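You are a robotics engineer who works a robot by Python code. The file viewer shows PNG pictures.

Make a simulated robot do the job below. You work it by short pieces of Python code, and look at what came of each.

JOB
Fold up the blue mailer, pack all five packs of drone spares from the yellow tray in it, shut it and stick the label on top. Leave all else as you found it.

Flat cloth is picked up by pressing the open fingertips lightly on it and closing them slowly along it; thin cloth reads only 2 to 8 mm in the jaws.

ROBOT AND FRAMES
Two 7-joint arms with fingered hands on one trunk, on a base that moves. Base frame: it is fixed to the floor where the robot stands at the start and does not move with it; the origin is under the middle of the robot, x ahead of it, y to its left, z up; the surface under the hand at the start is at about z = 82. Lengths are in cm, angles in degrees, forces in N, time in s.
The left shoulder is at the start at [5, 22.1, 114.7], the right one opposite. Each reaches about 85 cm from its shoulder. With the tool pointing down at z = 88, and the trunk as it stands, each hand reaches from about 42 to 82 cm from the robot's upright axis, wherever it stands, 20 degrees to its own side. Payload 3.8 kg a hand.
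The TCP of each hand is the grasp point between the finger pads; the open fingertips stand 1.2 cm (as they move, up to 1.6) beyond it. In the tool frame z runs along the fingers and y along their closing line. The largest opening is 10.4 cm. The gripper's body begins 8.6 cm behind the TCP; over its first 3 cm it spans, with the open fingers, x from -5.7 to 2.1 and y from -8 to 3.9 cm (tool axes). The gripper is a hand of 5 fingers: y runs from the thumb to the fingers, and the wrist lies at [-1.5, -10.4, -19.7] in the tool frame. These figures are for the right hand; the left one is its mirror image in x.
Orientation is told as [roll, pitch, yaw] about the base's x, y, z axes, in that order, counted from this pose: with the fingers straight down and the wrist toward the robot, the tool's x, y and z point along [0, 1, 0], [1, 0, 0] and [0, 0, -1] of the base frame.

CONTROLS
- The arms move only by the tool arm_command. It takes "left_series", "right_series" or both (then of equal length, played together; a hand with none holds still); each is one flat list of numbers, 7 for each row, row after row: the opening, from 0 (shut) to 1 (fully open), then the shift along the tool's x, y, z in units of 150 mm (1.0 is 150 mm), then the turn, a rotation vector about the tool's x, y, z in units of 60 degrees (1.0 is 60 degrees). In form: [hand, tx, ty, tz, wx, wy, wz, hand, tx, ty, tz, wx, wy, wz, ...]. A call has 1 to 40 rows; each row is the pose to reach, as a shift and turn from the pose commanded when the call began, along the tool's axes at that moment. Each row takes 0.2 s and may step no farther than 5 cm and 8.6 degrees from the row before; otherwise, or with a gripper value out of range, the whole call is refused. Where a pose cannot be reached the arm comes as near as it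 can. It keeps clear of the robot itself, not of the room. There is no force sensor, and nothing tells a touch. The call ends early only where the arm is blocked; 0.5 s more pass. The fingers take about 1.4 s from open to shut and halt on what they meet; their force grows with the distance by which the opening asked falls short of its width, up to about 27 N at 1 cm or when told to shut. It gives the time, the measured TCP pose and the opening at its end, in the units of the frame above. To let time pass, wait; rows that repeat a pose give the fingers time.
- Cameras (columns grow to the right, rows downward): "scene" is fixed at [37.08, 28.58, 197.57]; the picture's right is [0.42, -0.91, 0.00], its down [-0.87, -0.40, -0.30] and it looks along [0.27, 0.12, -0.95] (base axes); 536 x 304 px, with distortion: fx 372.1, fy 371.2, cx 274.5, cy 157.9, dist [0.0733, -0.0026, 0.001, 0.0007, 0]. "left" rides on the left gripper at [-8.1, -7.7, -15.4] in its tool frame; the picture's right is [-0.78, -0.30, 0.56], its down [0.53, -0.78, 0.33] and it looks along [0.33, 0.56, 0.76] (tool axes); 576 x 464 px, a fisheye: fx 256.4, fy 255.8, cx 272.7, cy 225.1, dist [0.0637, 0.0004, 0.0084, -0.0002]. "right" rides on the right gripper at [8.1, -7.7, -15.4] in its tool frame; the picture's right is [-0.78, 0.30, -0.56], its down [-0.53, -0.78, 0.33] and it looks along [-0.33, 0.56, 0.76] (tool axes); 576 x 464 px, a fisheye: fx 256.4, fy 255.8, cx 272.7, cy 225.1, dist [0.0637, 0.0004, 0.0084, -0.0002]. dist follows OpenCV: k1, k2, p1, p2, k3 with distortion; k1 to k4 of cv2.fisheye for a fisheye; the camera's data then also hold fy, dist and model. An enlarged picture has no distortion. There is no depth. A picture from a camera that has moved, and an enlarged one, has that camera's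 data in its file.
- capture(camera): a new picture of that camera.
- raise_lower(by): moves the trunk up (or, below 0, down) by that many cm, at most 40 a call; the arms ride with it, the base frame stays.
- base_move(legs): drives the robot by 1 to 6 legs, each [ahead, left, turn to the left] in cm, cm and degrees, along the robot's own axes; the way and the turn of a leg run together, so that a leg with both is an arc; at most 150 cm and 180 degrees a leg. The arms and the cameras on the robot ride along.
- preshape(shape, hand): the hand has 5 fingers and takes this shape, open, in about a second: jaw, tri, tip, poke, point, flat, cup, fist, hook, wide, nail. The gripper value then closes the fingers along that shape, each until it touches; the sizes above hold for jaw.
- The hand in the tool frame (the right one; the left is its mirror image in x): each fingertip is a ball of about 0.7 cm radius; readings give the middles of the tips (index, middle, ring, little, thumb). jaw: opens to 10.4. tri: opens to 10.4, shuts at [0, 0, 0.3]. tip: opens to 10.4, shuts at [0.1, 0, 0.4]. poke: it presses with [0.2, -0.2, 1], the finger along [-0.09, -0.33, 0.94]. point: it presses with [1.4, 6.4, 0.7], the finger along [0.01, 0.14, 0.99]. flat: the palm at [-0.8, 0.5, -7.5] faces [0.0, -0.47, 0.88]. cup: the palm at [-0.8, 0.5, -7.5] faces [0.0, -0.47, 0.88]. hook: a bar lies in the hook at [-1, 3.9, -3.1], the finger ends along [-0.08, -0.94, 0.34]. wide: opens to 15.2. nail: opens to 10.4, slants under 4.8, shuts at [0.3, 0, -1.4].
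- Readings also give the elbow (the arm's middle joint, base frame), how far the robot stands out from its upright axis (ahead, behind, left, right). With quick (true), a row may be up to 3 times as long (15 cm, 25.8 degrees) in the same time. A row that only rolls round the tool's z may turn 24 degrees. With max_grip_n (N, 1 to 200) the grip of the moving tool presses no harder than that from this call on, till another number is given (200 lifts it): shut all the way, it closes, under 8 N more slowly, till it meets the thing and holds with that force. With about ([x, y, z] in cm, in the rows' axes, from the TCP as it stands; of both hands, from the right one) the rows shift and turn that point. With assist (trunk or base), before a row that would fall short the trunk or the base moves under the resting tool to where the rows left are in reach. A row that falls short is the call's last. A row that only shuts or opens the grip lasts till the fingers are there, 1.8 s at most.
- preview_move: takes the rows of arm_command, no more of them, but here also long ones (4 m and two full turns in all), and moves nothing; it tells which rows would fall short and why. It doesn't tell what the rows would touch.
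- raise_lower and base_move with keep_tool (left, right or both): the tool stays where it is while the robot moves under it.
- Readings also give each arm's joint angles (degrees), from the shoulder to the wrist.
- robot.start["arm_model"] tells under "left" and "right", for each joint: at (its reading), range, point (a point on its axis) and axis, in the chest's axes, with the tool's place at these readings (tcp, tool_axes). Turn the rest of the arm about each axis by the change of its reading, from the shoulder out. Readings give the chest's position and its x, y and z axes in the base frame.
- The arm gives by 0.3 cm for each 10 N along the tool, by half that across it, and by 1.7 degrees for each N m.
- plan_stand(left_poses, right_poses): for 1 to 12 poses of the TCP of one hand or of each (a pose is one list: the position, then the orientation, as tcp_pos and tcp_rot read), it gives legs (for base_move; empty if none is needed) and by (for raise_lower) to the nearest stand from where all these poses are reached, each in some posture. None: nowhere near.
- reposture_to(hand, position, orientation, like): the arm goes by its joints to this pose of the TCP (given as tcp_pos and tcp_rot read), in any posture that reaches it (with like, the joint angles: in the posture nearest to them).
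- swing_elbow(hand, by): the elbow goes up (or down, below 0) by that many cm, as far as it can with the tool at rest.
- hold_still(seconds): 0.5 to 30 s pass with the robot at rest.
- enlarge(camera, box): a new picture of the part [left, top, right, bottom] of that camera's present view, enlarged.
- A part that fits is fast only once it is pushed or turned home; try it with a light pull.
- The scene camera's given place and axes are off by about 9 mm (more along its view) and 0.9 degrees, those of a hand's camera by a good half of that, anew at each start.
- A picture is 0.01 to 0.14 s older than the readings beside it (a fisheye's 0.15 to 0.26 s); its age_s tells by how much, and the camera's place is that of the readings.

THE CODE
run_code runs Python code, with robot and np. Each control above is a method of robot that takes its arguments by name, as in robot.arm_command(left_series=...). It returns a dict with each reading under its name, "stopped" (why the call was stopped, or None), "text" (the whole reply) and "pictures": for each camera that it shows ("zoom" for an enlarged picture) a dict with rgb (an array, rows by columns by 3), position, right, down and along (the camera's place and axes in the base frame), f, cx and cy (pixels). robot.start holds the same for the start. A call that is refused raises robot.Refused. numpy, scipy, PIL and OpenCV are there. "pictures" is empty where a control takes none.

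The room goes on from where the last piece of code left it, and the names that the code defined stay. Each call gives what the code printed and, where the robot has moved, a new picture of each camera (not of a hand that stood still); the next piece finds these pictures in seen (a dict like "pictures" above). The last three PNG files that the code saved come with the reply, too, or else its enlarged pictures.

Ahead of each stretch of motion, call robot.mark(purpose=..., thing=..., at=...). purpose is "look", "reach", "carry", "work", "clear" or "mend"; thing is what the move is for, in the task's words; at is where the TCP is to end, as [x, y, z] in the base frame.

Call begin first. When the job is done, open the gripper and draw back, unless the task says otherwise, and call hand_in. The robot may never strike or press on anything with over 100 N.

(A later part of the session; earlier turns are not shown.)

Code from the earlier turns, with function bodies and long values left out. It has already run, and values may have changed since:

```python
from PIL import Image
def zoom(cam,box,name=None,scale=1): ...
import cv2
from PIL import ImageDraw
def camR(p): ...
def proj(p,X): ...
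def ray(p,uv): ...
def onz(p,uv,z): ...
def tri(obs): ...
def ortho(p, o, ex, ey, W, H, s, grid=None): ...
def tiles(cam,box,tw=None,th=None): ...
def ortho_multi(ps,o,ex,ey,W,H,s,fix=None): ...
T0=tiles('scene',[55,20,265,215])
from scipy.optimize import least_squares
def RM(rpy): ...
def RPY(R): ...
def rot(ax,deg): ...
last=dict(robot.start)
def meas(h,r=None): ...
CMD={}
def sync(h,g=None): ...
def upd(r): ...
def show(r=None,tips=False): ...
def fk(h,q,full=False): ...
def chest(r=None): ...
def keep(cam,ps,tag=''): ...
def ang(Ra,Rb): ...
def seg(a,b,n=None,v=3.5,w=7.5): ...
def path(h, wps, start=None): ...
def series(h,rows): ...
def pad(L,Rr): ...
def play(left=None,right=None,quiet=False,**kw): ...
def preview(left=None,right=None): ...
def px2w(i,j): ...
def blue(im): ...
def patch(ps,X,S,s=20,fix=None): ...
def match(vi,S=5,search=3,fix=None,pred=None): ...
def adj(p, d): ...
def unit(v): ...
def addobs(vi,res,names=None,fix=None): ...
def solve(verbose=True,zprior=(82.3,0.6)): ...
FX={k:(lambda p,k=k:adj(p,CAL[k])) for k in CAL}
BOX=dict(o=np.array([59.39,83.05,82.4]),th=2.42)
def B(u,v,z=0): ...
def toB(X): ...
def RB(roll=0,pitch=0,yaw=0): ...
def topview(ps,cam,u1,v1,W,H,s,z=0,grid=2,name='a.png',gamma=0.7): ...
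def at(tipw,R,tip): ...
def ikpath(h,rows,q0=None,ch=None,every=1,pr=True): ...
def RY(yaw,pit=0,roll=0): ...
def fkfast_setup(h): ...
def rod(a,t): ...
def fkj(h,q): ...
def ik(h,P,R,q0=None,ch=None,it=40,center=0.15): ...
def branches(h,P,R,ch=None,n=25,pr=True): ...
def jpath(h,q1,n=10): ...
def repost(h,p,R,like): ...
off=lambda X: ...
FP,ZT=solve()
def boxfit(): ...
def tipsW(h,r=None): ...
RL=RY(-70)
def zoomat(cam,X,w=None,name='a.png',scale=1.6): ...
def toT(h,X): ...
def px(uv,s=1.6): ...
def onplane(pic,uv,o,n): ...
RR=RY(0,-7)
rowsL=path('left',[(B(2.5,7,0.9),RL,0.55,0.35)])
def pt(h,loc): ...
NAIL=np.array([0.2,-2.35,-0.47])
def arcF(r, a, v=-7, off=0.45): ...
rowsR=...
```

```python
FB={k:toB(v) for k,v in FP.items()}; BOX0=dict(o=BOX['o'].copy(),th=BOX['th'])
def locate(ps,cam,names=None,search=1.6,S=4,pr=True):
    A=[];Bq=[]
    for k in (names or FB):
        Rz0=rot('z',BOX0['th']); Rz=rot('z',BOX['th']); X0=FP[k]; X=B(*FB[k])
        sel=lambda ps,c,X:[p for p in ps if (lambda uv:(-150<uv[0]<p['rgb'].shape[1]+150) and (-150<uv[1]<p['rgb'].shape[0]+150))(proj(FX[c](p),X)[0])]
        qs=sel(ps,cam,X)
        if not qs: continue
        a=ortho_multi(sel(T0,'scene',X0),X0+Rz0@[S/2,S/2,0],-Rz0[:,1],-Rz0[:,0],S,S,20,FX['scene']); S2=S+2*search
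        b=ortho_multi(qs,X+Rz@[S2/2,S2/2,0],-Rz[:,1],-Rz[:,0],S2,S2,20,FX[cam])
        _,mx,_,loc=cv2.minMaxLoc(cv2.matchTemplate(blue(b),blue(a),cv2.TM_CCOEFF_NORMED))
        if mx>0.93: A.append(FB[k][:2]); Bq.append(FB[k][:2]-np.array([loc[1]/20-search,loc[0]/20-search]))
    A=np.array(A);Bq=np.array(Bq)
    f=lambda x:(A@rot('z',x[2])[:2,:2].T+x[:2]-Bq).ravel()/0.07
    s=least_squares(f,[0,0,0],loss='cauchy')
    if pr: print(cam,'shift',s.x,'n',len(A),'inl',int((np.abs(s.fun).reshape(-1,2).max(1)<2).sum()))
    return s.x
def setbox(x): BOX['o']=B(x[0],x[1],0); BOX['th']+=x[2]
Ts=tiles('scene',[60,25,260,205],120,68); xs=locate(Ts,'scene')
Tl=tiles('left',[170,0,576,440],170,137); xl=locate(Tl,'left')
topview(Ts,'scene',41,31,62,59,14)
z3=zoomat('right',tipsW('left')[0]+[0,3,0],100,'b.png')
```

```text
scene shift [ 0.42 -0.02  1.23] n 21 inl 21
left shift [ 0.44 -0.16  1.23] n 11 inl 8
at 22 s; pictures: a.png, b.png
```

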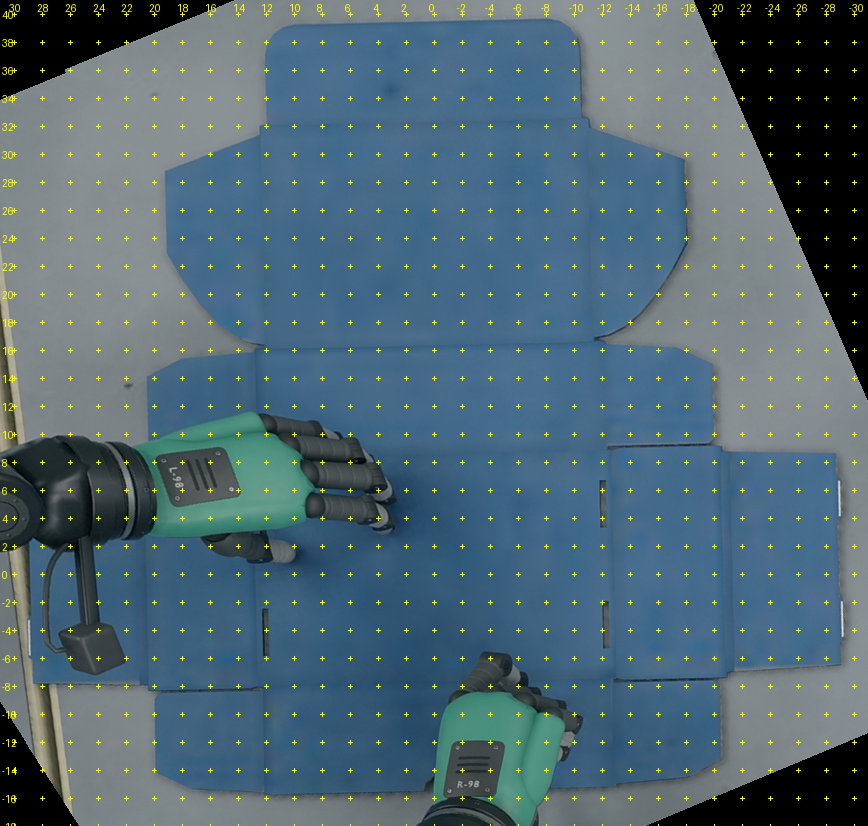

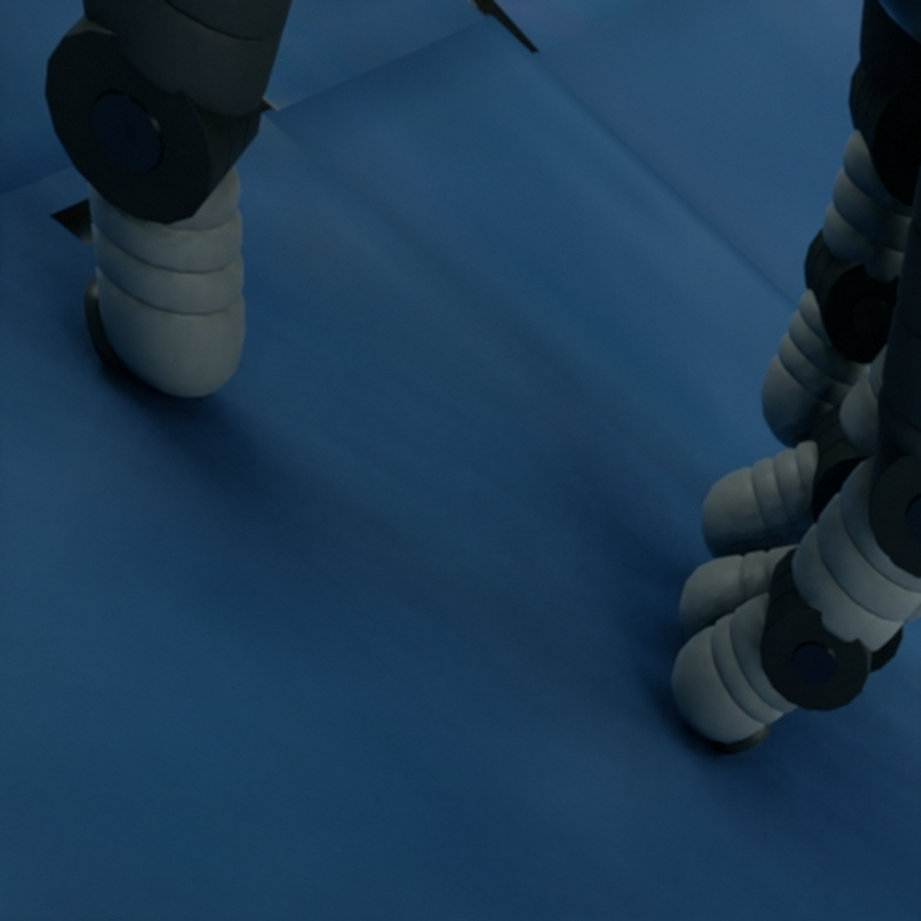

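```python
setbox((xs+xl)/2)
HIST=[]
def crop(cam,X,w=60,name='a.png',out=900,marks=None,gamma=0.7):
    p=FX[cam](zoomat(cam,X,90 if cam=='scene' and w<90 else max(w,96),None)); uv=proj(p,X)[0]
    H,W=p['rgb'].shape[:2]; w0=(90 if cam=='scene' and w<90 else max(w,96)); half=min(W*w/w0,H)/2 if w<w0 else None
    if half:
        s=out/(2*half); x0,y0=uv[0]-half,uv[1]-half; size=(out,out)
    else:
        s=out/W; x0=y0=0; size=(out,int(H*s))
    M=np.array([[s,0,-x0*s],[0,s,-y0*s]]); im=cv2.warpAffine(p['rgb'],M,size,flags=cv2.INTER_CUBIC)
    q=dict(p); q.update(rgb=im,f=p['f']*s,cx=(p['cx']-x0)*s,cy=(p['cy']-y0)*s); q.pop('fy',None)
    I=Image.fromarray((255*(im/255.)**gamma).astype(np.uint8)); d=ImageDraw.Draw(I)
    for m in (marks or []):
        m=np.atleast_2d(m); uv=proj(q,m)
        if len(m)==1: x,y=uv[0]; d.ellipse([x-3,y-3,x+3,y+3],outline=(255,0,0))
        else: d.line([tuple(a) for a in uv],fill=(255,255,0))
    if name: I.save(name)
    HIST.append((last['t'],cam,q)); return q
p,R=meas('right'); N=p+R@NAIL
edge=[np.array([B(-15.95,v,z) for v in(-12,0)]) for z in(0,-.27)]
ql=crop('left',N,45,'a.png',marks=[N,tipsW('right')[4]]+edge); qr=crop('right',N,60,'b.png',marks=[N,tipsW('right')[4]]+edge)
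```

```text
at 22 s; pictures: a.png, b.png
```

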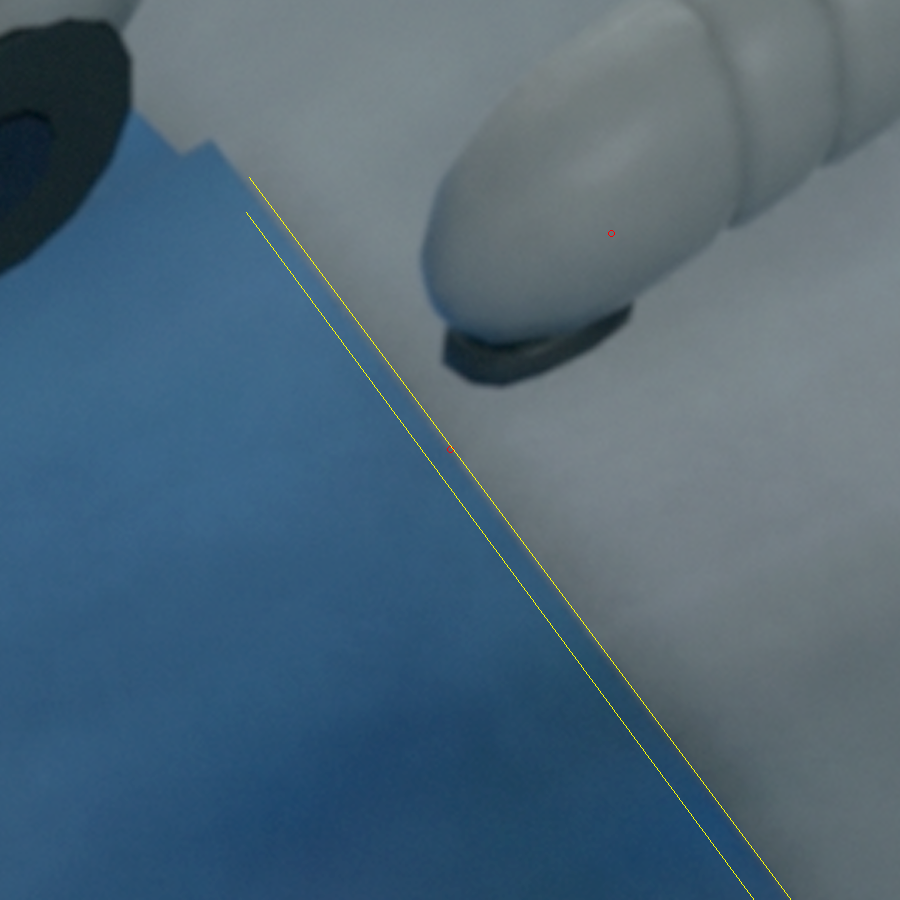

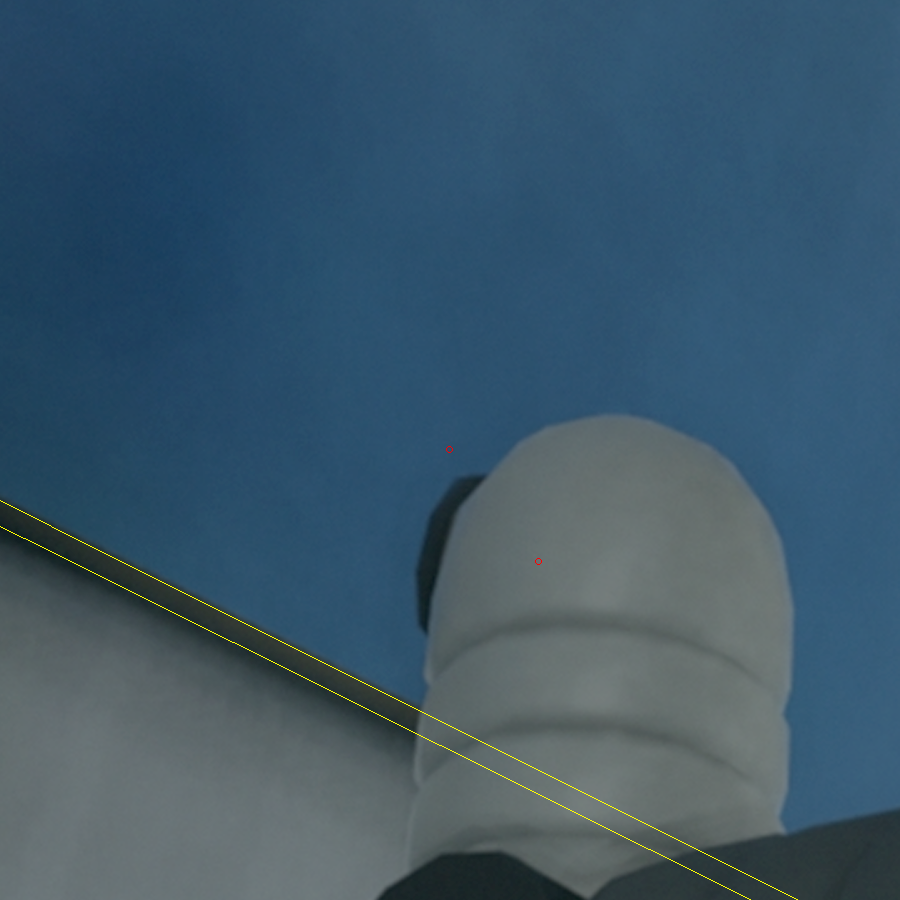

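```python
for nm,a,b in[('ball',[560,225],[612,575]),('corner',[480,382],[462,480]),('corner2',[500,384],[440,510]),('back',[632,318],[425,630])]:
    X,e=tri([(ql,a),(qr,b)]); print(nm,toT('right',X),toB(X),np.round(e,2))
for a in([445,362],[447,328],[480,382],[500,384],[632,318]):
    print(a,[toT('right',onplane(ql,a,p+R[:,0]*xx,R[:,0])[0]) for xx in(-.6,0,.4)])
```

```text
ball [-0.27 -2.82 -1.39] [-15.89  -6.96   2.14] [0.02 0.02]
corner [ 0.17 -2.49 -0.77] [-15.48  -6.53   1.56] [0.08 0.08]
corner2 [ 0.17 -2.63 -0.68] [-15.6   -6.53   1.46] [0.09 0.09]
back [ 0.18 -3.22 -0.83] [-16.21  -6.5    1.54] [0.03 0.03]
[445, 362] [array([-0.6 , -2.55, -0.51]), array([ 0.  , -2.26, -0.97]), array([ 0.4 , -2.07, -1.28])]
[447, 328] [array([-0.6 , -2.51, -0.76]), array([ 0.  , -2.21, -1.21]), array([ 0.4 , -2.02, -1.51])]
[480, 382] [array([-0.6 , -2.81, -0.26]), array([-0.  , -2.51, -0.72]), array([ 0.4 , -2.31, -1.03])]
[500, 384] [array([-0.6 , -2.94, -0.18]), array([ 0.  , -2.63, -0.65]), array([ 0.4 , -2.43, -0.96])]
[632, 318] [array([-0.6 , -3.62, -0.25]), array([-0.  , -3.29, -0.72]), array([ 0.4 , -3.07, -1.03])]
at 22 s; pictures: none, as the robot has not moved
```

```python
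NAIL=np.array([-0.25,-2.35,-0.62])
RR=RY(0,-8); V0=-5.5
robot.mark(purpose='mend',thing="mailer's front wall",at=list(at(arcF(7.3,7,V0),RR,NAIL)))
rowsL=seg(CMD['left'],[CMD['left'][0]-[0,0,0.55],RL,0.55],3)
rowsR=path('right',[(at(B(-16.6,V0,0.3),RR,NAIL),RR,None,1.0),(at(B(-16.4,V0,-0.52),RR,NAIL),RR,None,0.45),(at(B(-15.55,V0,-0.52),RR,NAIL),RR,None,0.3)])
play(rowsL,rowsR,quiet=True); show(tips=True)
def look(h='right',loc=None,w=50):
    p,R=meas(h); N=p+R@(NAIL if loc is None else loc); print('nail',toB(N))
    edge=[np.array([B(-15.95,v,z) for v in(-12,0)]) for z in(0,-.27)]
    return crop('left',N,w,'a.png',700,marks=[N]+edge),crop('right',N,w*1.6,'b.png',700,marks=[N]+edge)
look(); print(toB(tipsW('left')))
```

```text
t 24.1 stopped None
left [61.93 90.36 83.33] [  0.3  -0.1 -67.5] w 5.78 jaw err [ 0.14 -0.03  0.63] 0.3 q [70, 26, -60, 65, 84, -64, -42]
   tips [[-0.67, 3.57, 0.4], [1.15, 3.54, 0.33], [2.68, 3.55, -0.02], [4.21, 3.79, -1.21], [0.0, -3.68, 0.32]]
right [47.03 77.14 81.93] [ 0.3 -8.1  3.6] w 4.5 nail err [-0.2  -0.01  0.39] 0.3 q [46, 39, -66, 123, 9, -82, 69]
   tips [[0.21, 2.87, -1.36], [-0.89, -0.42, -4.71], [-2.56, -0.69, -5.45], [-3.67, -0.81, -6.24], [0.14, -3.14, -1.54]]
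nail [-15.75  -5.5   -0.14]
[[ 2.89  3.41  0.58]
 [ 4.6   4.03  0.66]
 [ 6.05  4.52  1.02]
 [ 7.57  4.78  2.22]
 [ 1.17 10.49  0.66]]
at 24 s; pictures: scene, right, a.png, b.png
```

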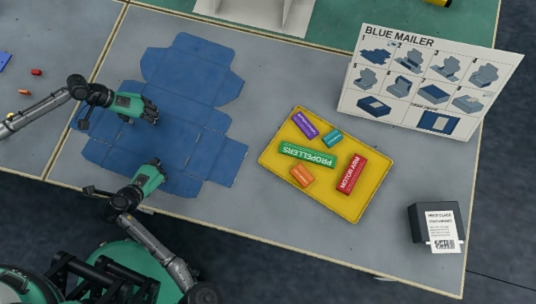

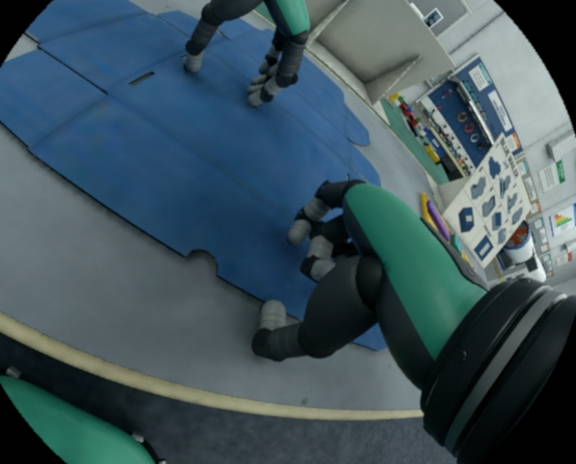

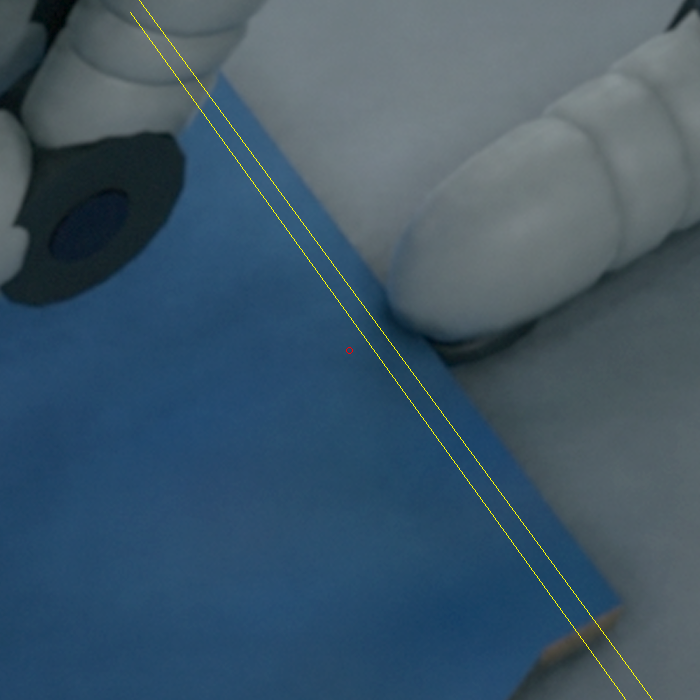

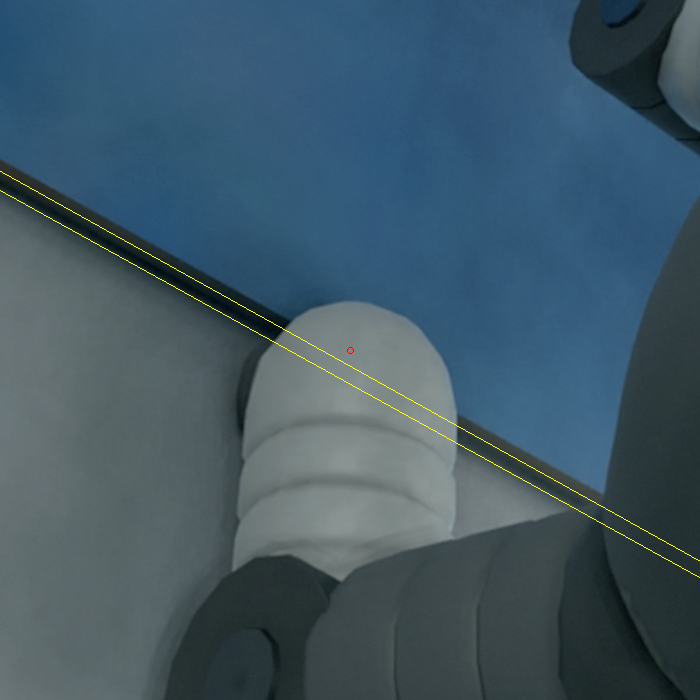

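```python
robot.mark(purpose='work',thing="mailer's front wall",at=list(at(arcF(7.35,40,V0,0.3),RR,NAIL)))
rowsR=[[at(arcF(r_,a,V0,0.3),RR,NAIL),RR,0.42] for r_,a in[(7.35,0),(7.35,3),(7.35,7),(7.35,12),(7.35,18),(7.35,25),(7.35,32),(7.35,40)]]
play(None,rowsR,quiet=True); show(tips=True)
look(w=90);
```

```text
t 26.9 stopped None
left [61.88 90.27 83.46] [  0.3  -0.4 -67.3] w 5.72 jaw err [ 0.09 -0.12  0.76] 0.6 q [70, 26, -60, 65, 84, -63, -42]
   tips [[-0.65, 3.54, 0.4], [1.08, 3.58, 0.36], [2.68, 3.55, -0.02], [4.21, 3.79, -1.21], [0.0, -3.68, 0.32]]
right [48.82 77.27 86.6 ] [ 0.2 -8.2  3.6] w 4.43 nail err [0.01 0.02 0.04] 0.3 q [50, 37, -61, 123, 15, -87, 65]
   tips [[0.21, 2.87, -1.36], [-0.89, -0.42, -4.71], [-2.56, -0.69, -5.45], [-3.67, -0.81, -6.24], [0.05, -2.86, -1.42]]
nail [-13.96  -5.48   4.53]
at 27 s; pictures: scene, right, a.png, b.png
```

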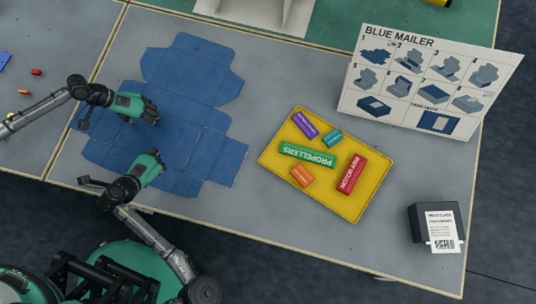

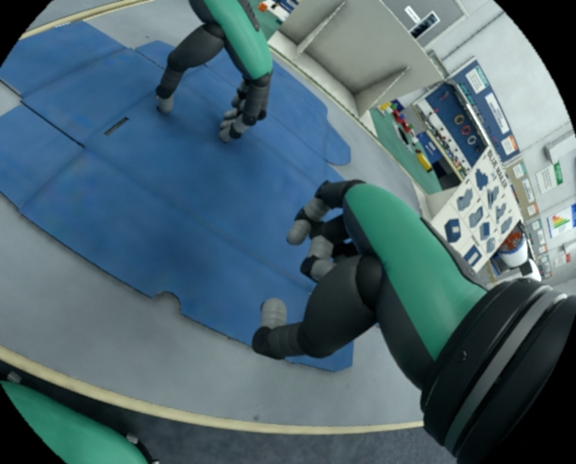

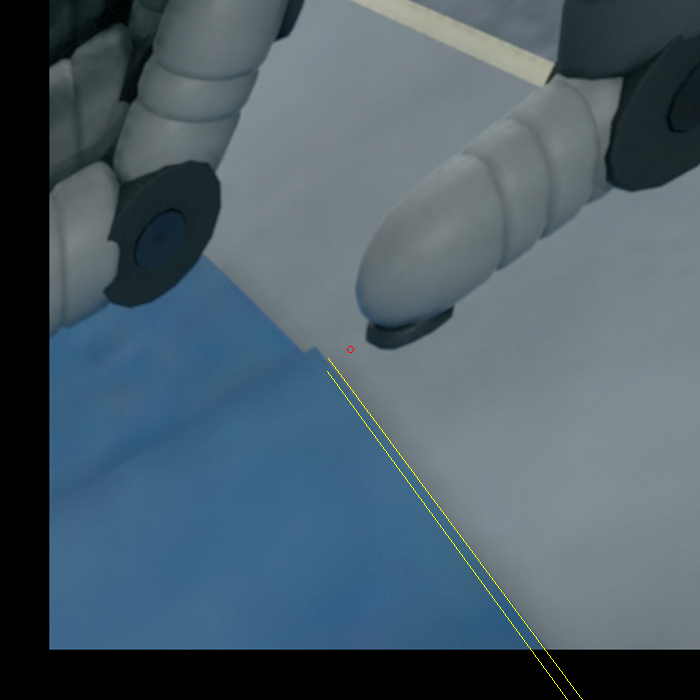

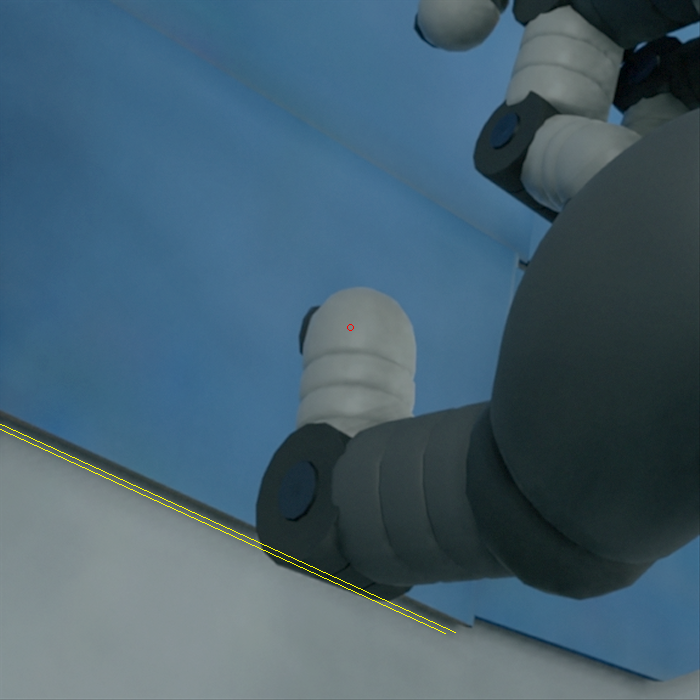

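```python
ql,qr=HIST[-2][2],HIST[-1][2]
X,e=tri([(ql,[317,347]),(qr,[473,625])]); print(toB(X),e)
Ts=tiles('scene',[60,25,260,205],120,68); xs=locate(Ts,'scene',[k for k in FB if k not in('notch','fearL','fearR')])
qa=crop('right',B(-15.95,0,0),96,'a.png',800,marks=[np.array([B(-15.95,v,z) for v in(-12,12)]) for z in(0,-.27)])
qb=crop('left',B(-15.95,0,0),96,'b.png',800,marks=[np.array([B(-15.95,v,z) for v in(-12,12)]) for z in(0,-.27)])
qc=crop('scene',B(-12,-14,0),60,'c.png',800,marks=[np.array([B(-15.95,v,z) for v in(-12.5,12)]) for z in(0,-.27)])
```

```text
[-15.79 -12.16   0.26] [np.float64(0.013748825343623903), np.float64(0.013748825343620423)]
scene shift [0.03 0.04 0.18] n 19 inl 19
at 27 s; pictures: a.png, b.png, c.png
```

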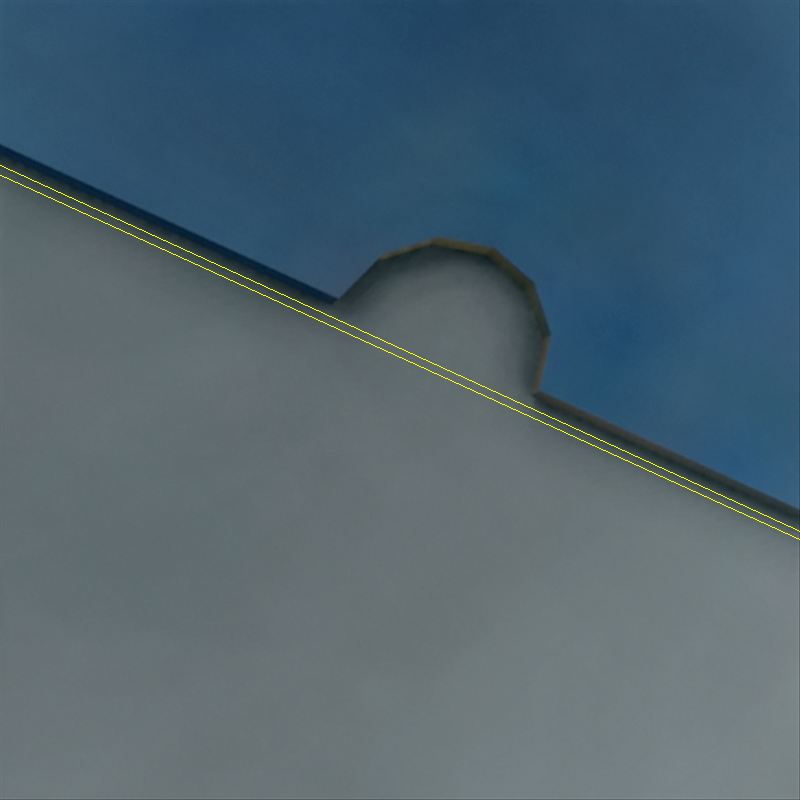

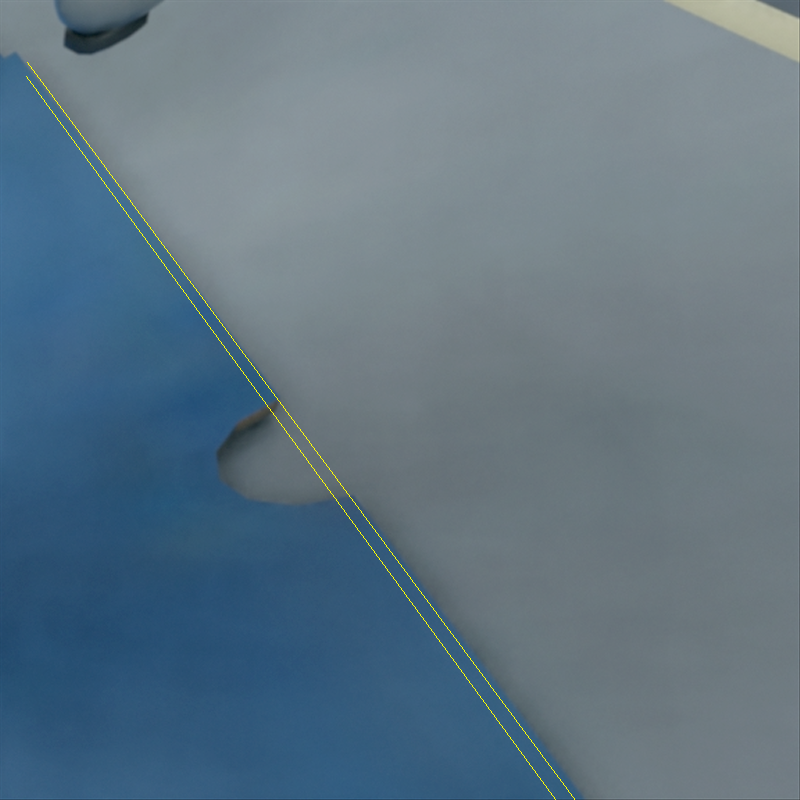

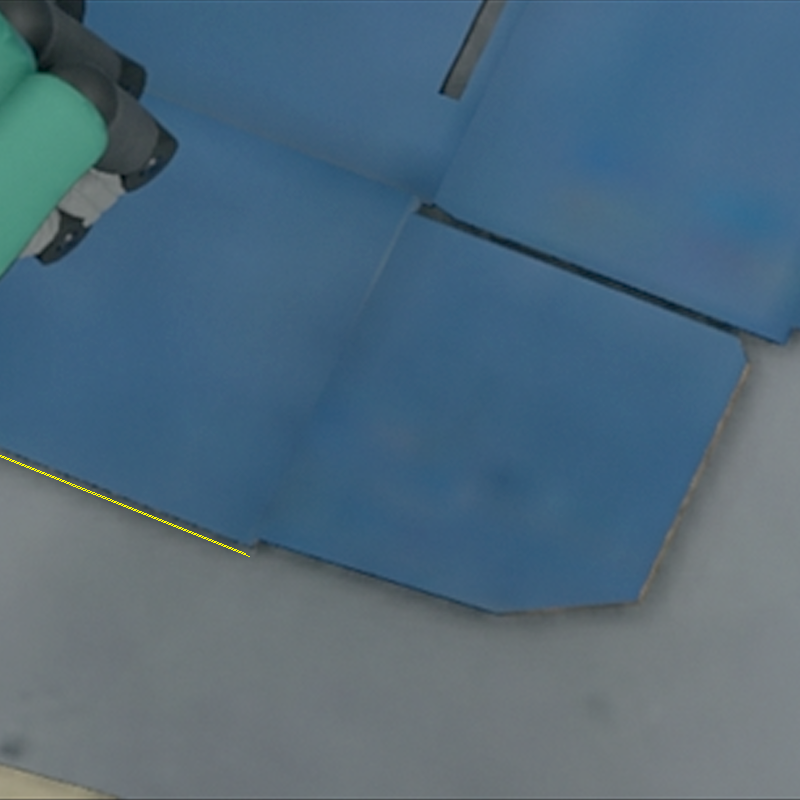

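```python
setbox([0.12,0.04,0.18])
robot.mark(purpose='mend',thing="mailer's front wall",at=list(at(arcF(8.3,0,V0,0.3),RR,NAIL)))
rowsR=path('right',[(at(B(-16.7,V0,0.8),RR,NAIL),RR,None,1.6),(at(B(-16.45,V0,-0.33),RR,NAIL),RR,None,0.4)])
rowsR+=[[rowsR[-1][0],RR,0.0]]
play(None,rowsR,quiet=True,max_grip_n=10); show(tips=True)
look(w=60);
```

```text
t 31.4 stopped None
left [61.9  90.25 83.44] [  0.5  -0.2 -67.5] w 5.52 jaw err [ 0.11 -0.14  0.74] 0.6 q [70, 26, -60, 65, 84, -64, -42]
   tips [[-0.62, 3.51, 0.39], [1.17, 3.44, 0.4], [2.68, 3.55, -0.02], [4.21, 3.79, -1.21], [0.2, -3.48, 0.33]]
right [46.32 76.97 81.58] [ 0.2 -8.1  3.6] w 0.0 nail err [-0.15 -0.12 -0.15] 0.2 q [45, 40, -66, 124, 8, -83, 69]
   tips [[0.52, -0.23, -1.52], [-0.9, -0.38, -5.65], [-2.4, -0.67, -6.41], [-3.53, -0.65, -6.88], [0.19, -1.32, -1.53]]
nail [-16.61  -5.61  -0.49]
at 31 s; pictures: scene, right, a.png, b.png
```

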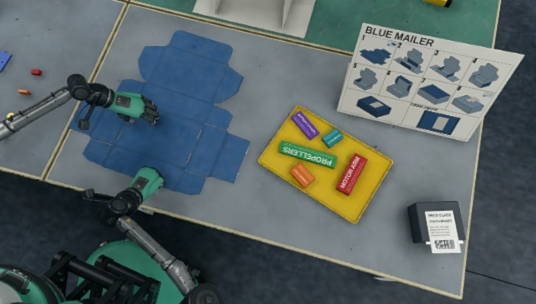

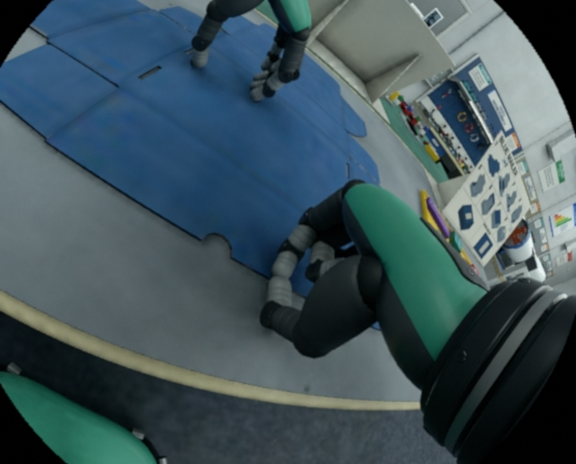

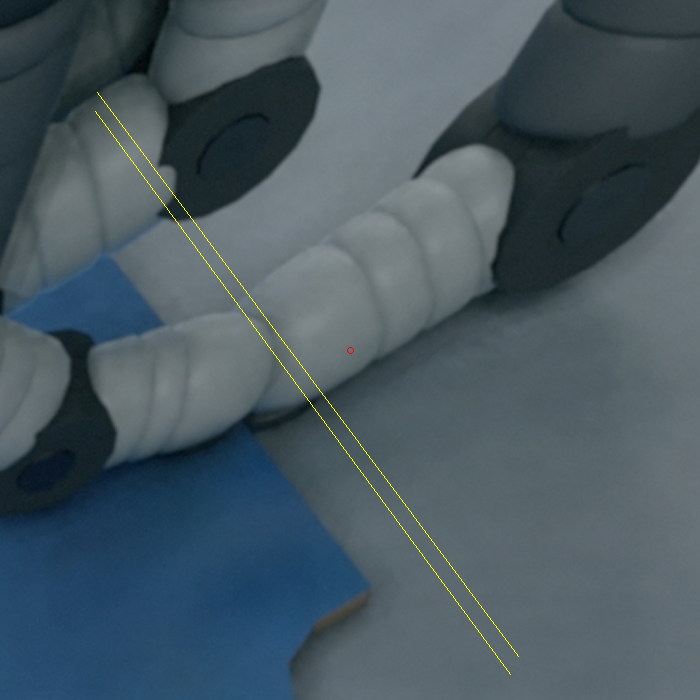

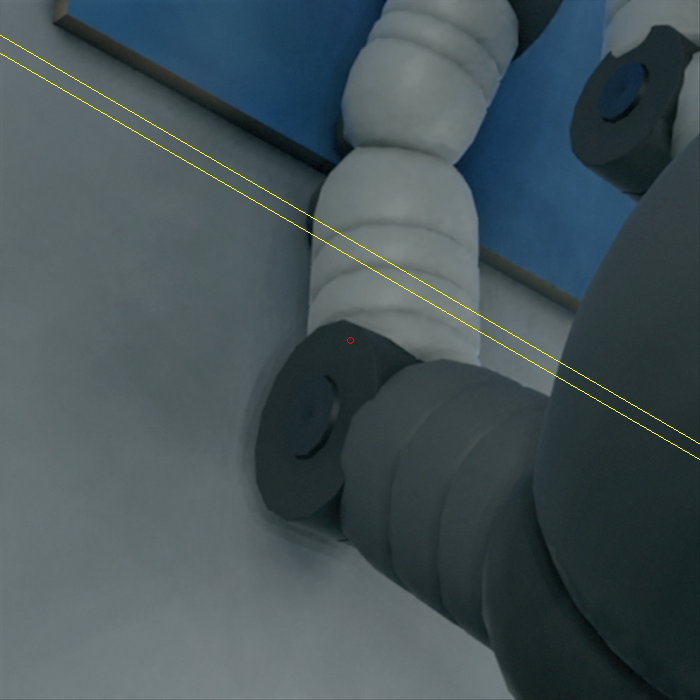

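```python
NOFRONT=[k for k in FB if k not in('notch','fearL','fearR')]
Ts=tiles('scene',[60,25,260,205],120,68); xs=locate(Ts,'scene',NOFRONT,search=2.8); setbox(xs); print(BOX)
p0=CMD['right'][0]; du=rot('z',BOX['th'])[:,0]
rowsR=path('right',[(p0+du*0.1+[0,0,0.3],None,None,0.3),(p0+du*0.25+[0,0,0.9],None,None,0.3)])
play(None,rowsR,quiet=True); show(tips=True)
look(loc=[0,-0.8,-0.62],w=70);
```

```text
scene shift [0.57 0.02 1.85] n 19 inl 18
{'o': array([60.69, 83.32, 82.35]), 'th': np.float64(5.643399170531416)}
t 33.0 stopped None
left [61.9  90.24 83.54] [  0.4  -0.1 -67.6] w 5.96 jaw err [ 0.11 -0.15  0.84] 0.4 q [70, 26, -60, 65, 84, -64, -42]
   tips [[-0.62, 3.51, 0.39], [1.11, 3.68, 0.39], [2.68, 3.55, -0.02], [4.21, 3.79, -1.21], [0.03, -3.72, 0.25]]
right [46.58 76.91 82.35] [ 0.2 -8.1  3.6] w 0.0 nail err [-0.14 -0.21 -0.28] 0.2 q [46, 39, -65, 124, 9, -84, 68]
   tips [[0.52, -0.23, -1.52], [-0.87, -0.25, -5.83], [-2.43, -0.46, -6.59], [-3.69, -0.48, -7.18], [0.18, -1.31, -1.43]]
nail [-15.56  -4.96   0.5 ]
at 33 s; pictures: scene, right, left, a.png, b.png
```

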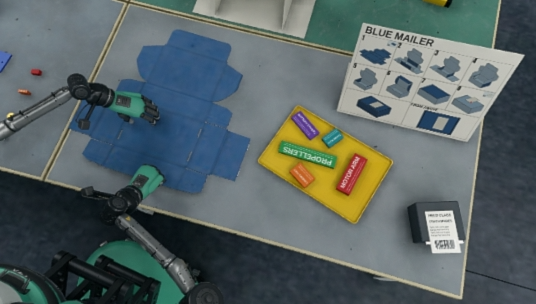

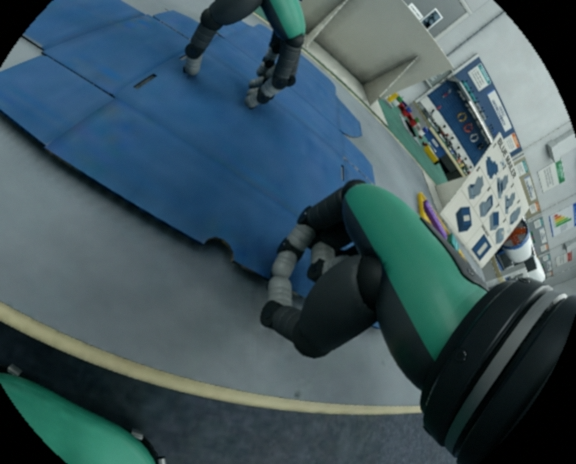

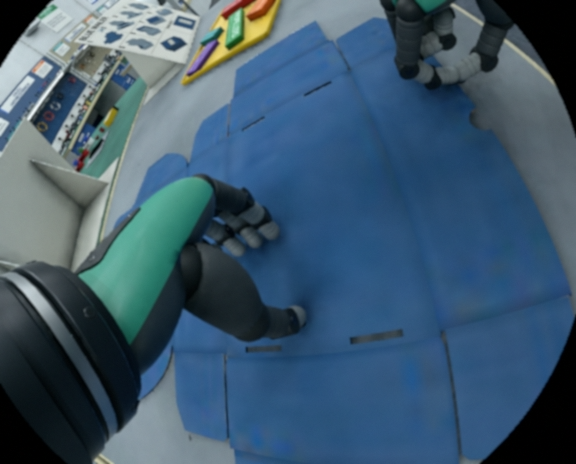

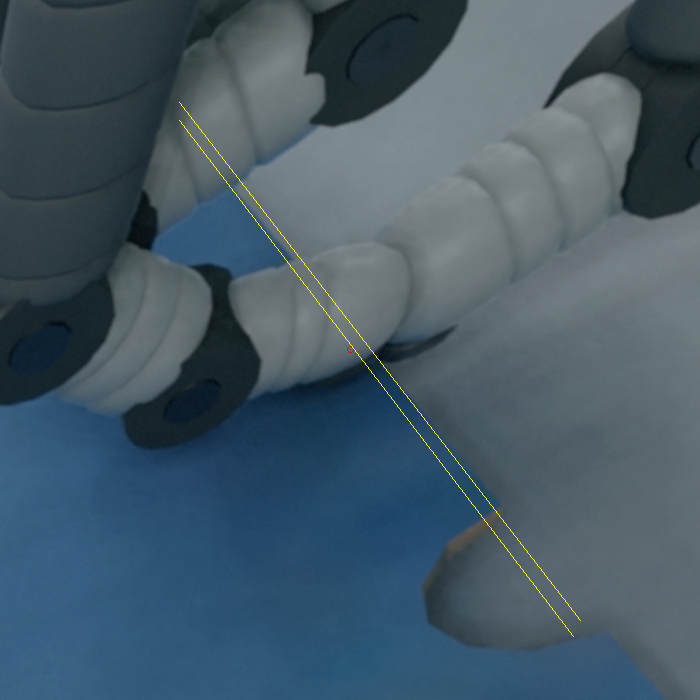

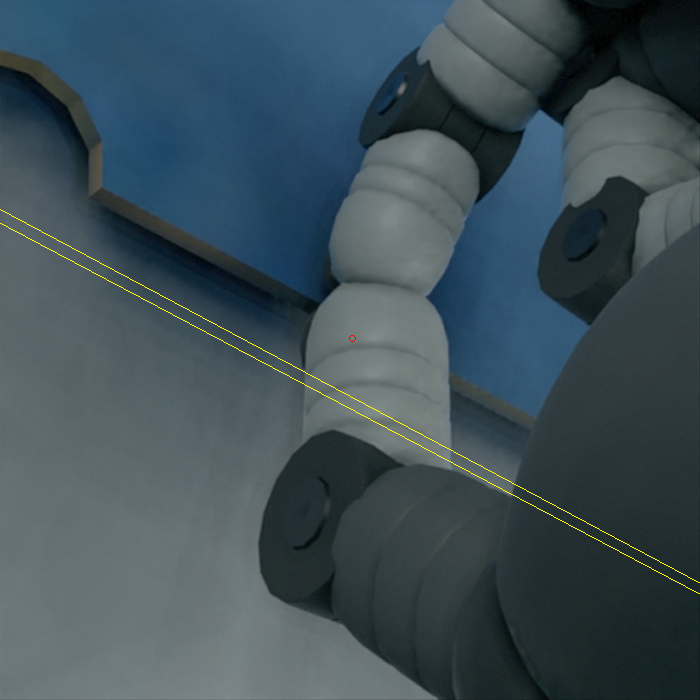

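```python
ql,qr=HIST[-2][2],HIST[-1][2]
Ts=tiles('scene',[60,25,260,205],120,68); xs=locate(Ts,'scene',NOFRONT)
Tl=tiles('left',[170,0,576,440],170,137); xl=locate(Tl,'left',NOFRONT)
setbox(xs); print(BOX)
X,e=tri([(ql,[503,513]),(qr,[103,187])]); print('notch corner',toB(X),e)
print(toB(tipsW('right')),toB(tipsW('left')))
qa=crop('right',B(-15.8,8,0),130,'a.png',800,marks=[np.array([B(-15.8,v,z) for v in(-12,12.5)]) for z in(0,-.27)]+[np.array([B(-8.15,v,0) for v in(-12,12.5)])])
qb=crop('left',B(-12,10,0),200,'b.png',800,marks=[np.array([B(-15.8,v,z) for v in(-12,12.5)]) for z in(0,-.27)]+[np.array([B(-8.15,v,0) for v in(-12,12.5)])])
```

```text
scene shift [0.3  0.04 1.08] n 19 inl 19
left shift [-0.12 -0.23  0.89] n 8 inl 3
{'o': array([60.99, 83.39, 82.35]), 'th': np.float64(6.721747497716823)}
notch corner [-15.93  -1.02   0.8 ] [np.float64(0.03867297953540588), np.float64(0.03867297953541459)]
[[-15.48  -4.22   1.48]
 [-16.18  -5.58   5.74]
 [-16.58  -7.13   6.45]
 [-16.75  -8.38   7.03]
 [-16.55  -4.5    1.23]] [[ 2.06  3.14  0.8 ]
 [ 3.77  3.45  0.82]
 [ 5.25  4.    1.24]
 [ 6.78  4.18  2.44]
 [ 0.73 10.28  0.94]]
at 33 s; pictures: a.png, b.png
```

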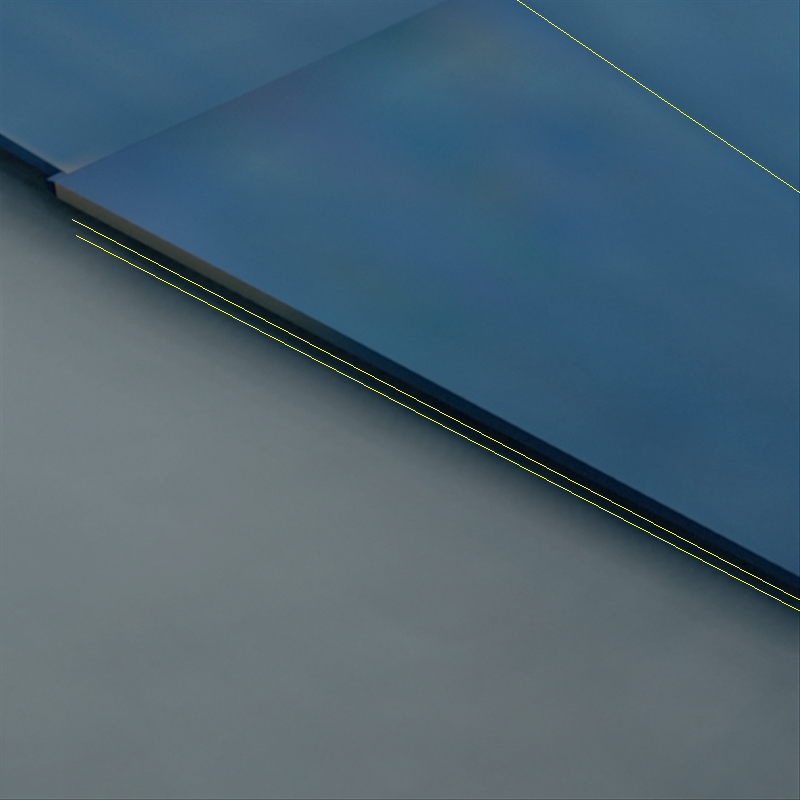

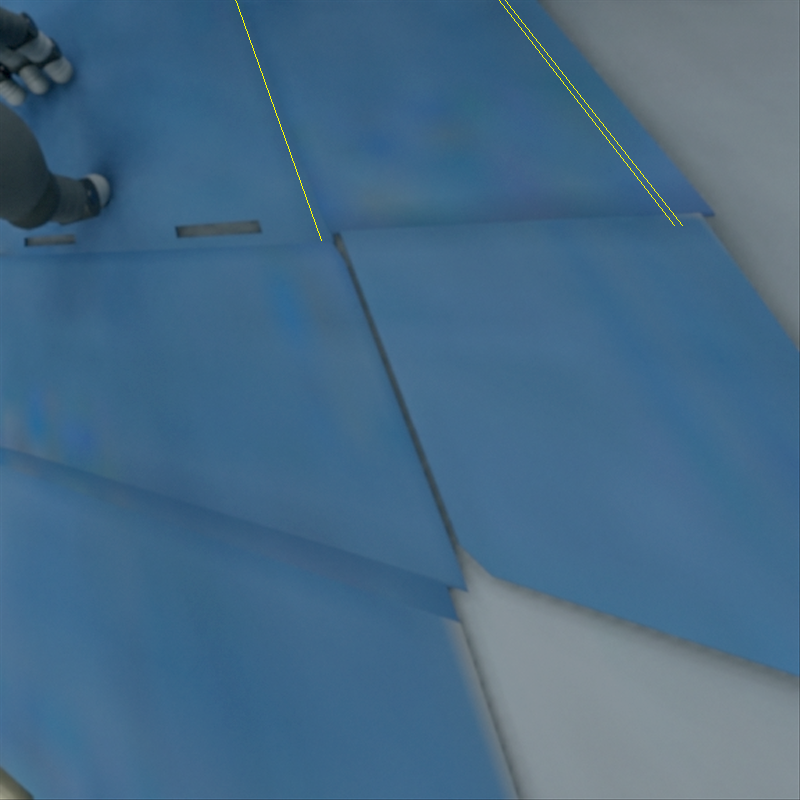

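```python
C0=B(-15.93,-4.5,0.68); CP=CMD['right'][1].T@(C0-CMD['right'][0]); print(CP)
yaw0=RPY(CMD['right'][1])[2]-BOX['th']
r0=np.hypot(7.78,0.68+0.13); a0=np.degrees(np.arctan2(0.68+0.13,7.78))
rowsR=[]
for a in [8,11,14,18,22,26,30,35,40,45,50]:
    r_=r0-0.05-0.011*(a-a0); pit=np.interp(a,[8,36],[-8,-32]); R_=RY(yaw0,pit)
    rowsR.append([at(B(-8.15-r_*np.cos(np.radians(a)),-4.5,-0.13+r_*np.sin(np.radians(a))),R_,CP),R_,0.0])
robot.mark(purpose='work',thing="mailer's front wall",at=list(rowsR[-1][0]))
preview(None,rowsR)
play(None,rowsR,quiet=True); show(tips=True)
look(loc=CP,w=110);
```

```text
[ 0.01 -0.97 -0.54]
every row is in reach
right fingertips at the last pose, as now bent (base frame): [[48.8, 77.9, 89.1], [46.7, 76.4, 92.7], [46.1, 74.7, 93.2], [45.9, 73.5, 93.6], [48.0, 77.6, 88.4]]
t 35.6 stopped None
left [61.86 90.34 83.51] [  0.2  -0.4 -67.5] w 5.31 jaw err [ 0.07 -0.05  0.81] 0.5 q [70, 26, -60, 65, 84, -64, -42]
   tips [[-0.59, 3.31, 0.41], [1.08, 3.58, 0.38], [2.68, 3.55, -0.02], [4.21, 3.79, -1.21], [0.0, -3.31, 0.2]]
right [49.89 77.55 87.93] [  0.  -31.8   3.7] w 0.0 nail err [0.02 0.07 0.07] 0.2 q [45, 41, -70, 128, -17, -78, 76]
   tips [[0.55, -0.01, -1.65], [-0.87, -0.25, -5.83], [-2.43, -0.46, -6.59], [-3.69, -0.48, -7.18], [0.14, -1.1, -1.59]]
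nail [-12.81  -4.44   5.53]
at 36 s; pictures: scene, right, left, a.png, b.png
```

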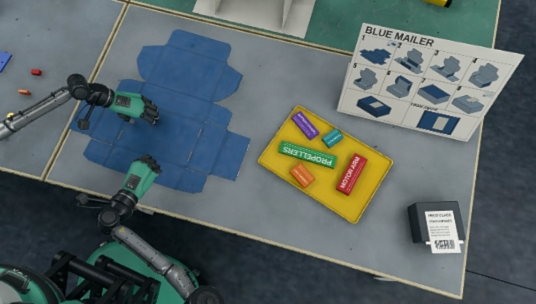

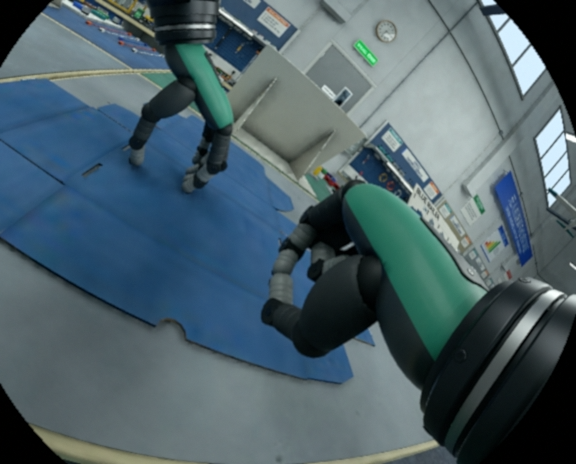

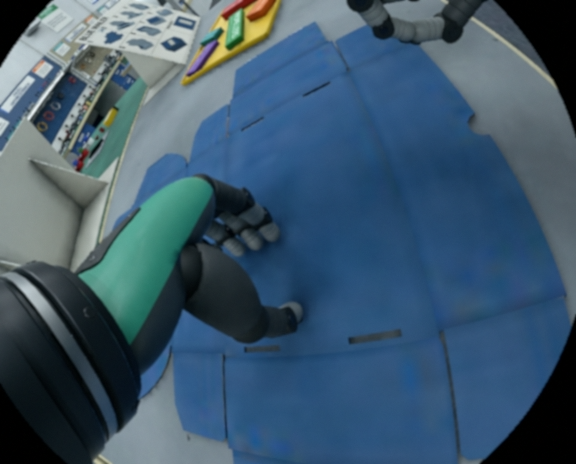

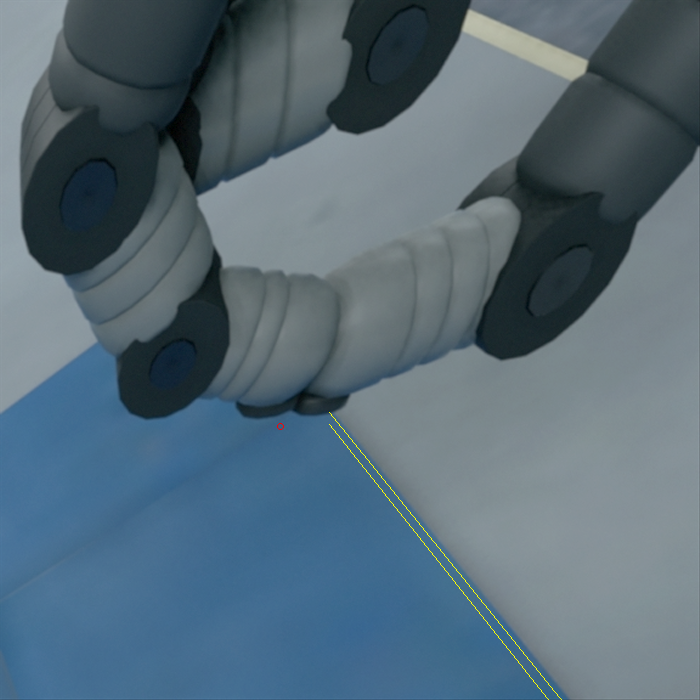

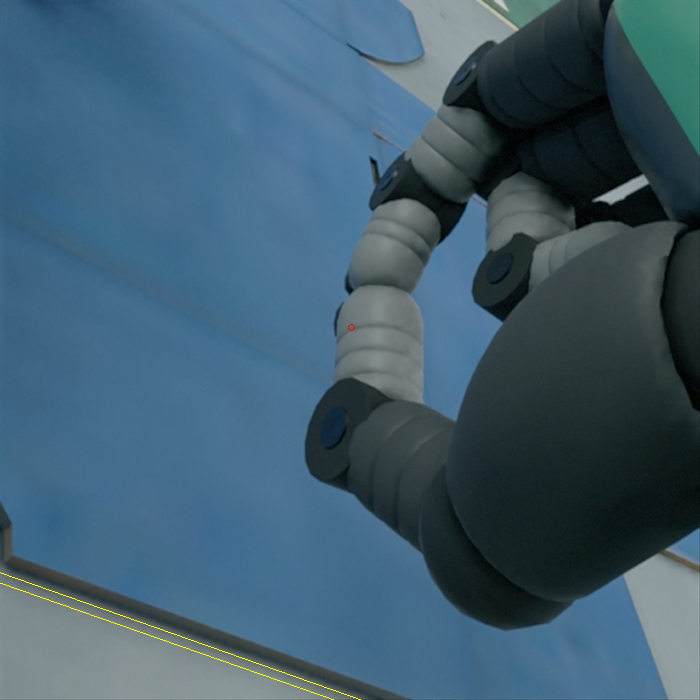

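```python
Ts=tiles('scene',[60,25,260,205],120,68); xs=locate(Ts,'scene',NOFRONT); setbox(xs); print(BOX)
mk=[np.array([B(-15.9,v,z) for v in(-12.5,12.5)]) for z in(0,-.27)]
qa=crop('right',B(-15.8,0,0),96,'a.png',800,marks=mk)
qb=crop('left',B(-15.8,0,0),96,'b.png',800,marks=mk)
qc=crop('right',B(-15,14,0),96,'c.png',800,marks=mk)
```

```text
scene shift [ 0.02 -0.    0.04] n 19 inl 19
{'o': array([61.01, 83.39, 82.35]), 'th': np.float64(6.761690598353404)}
at 36 s; pictures: a.png, b.png, c.png
```

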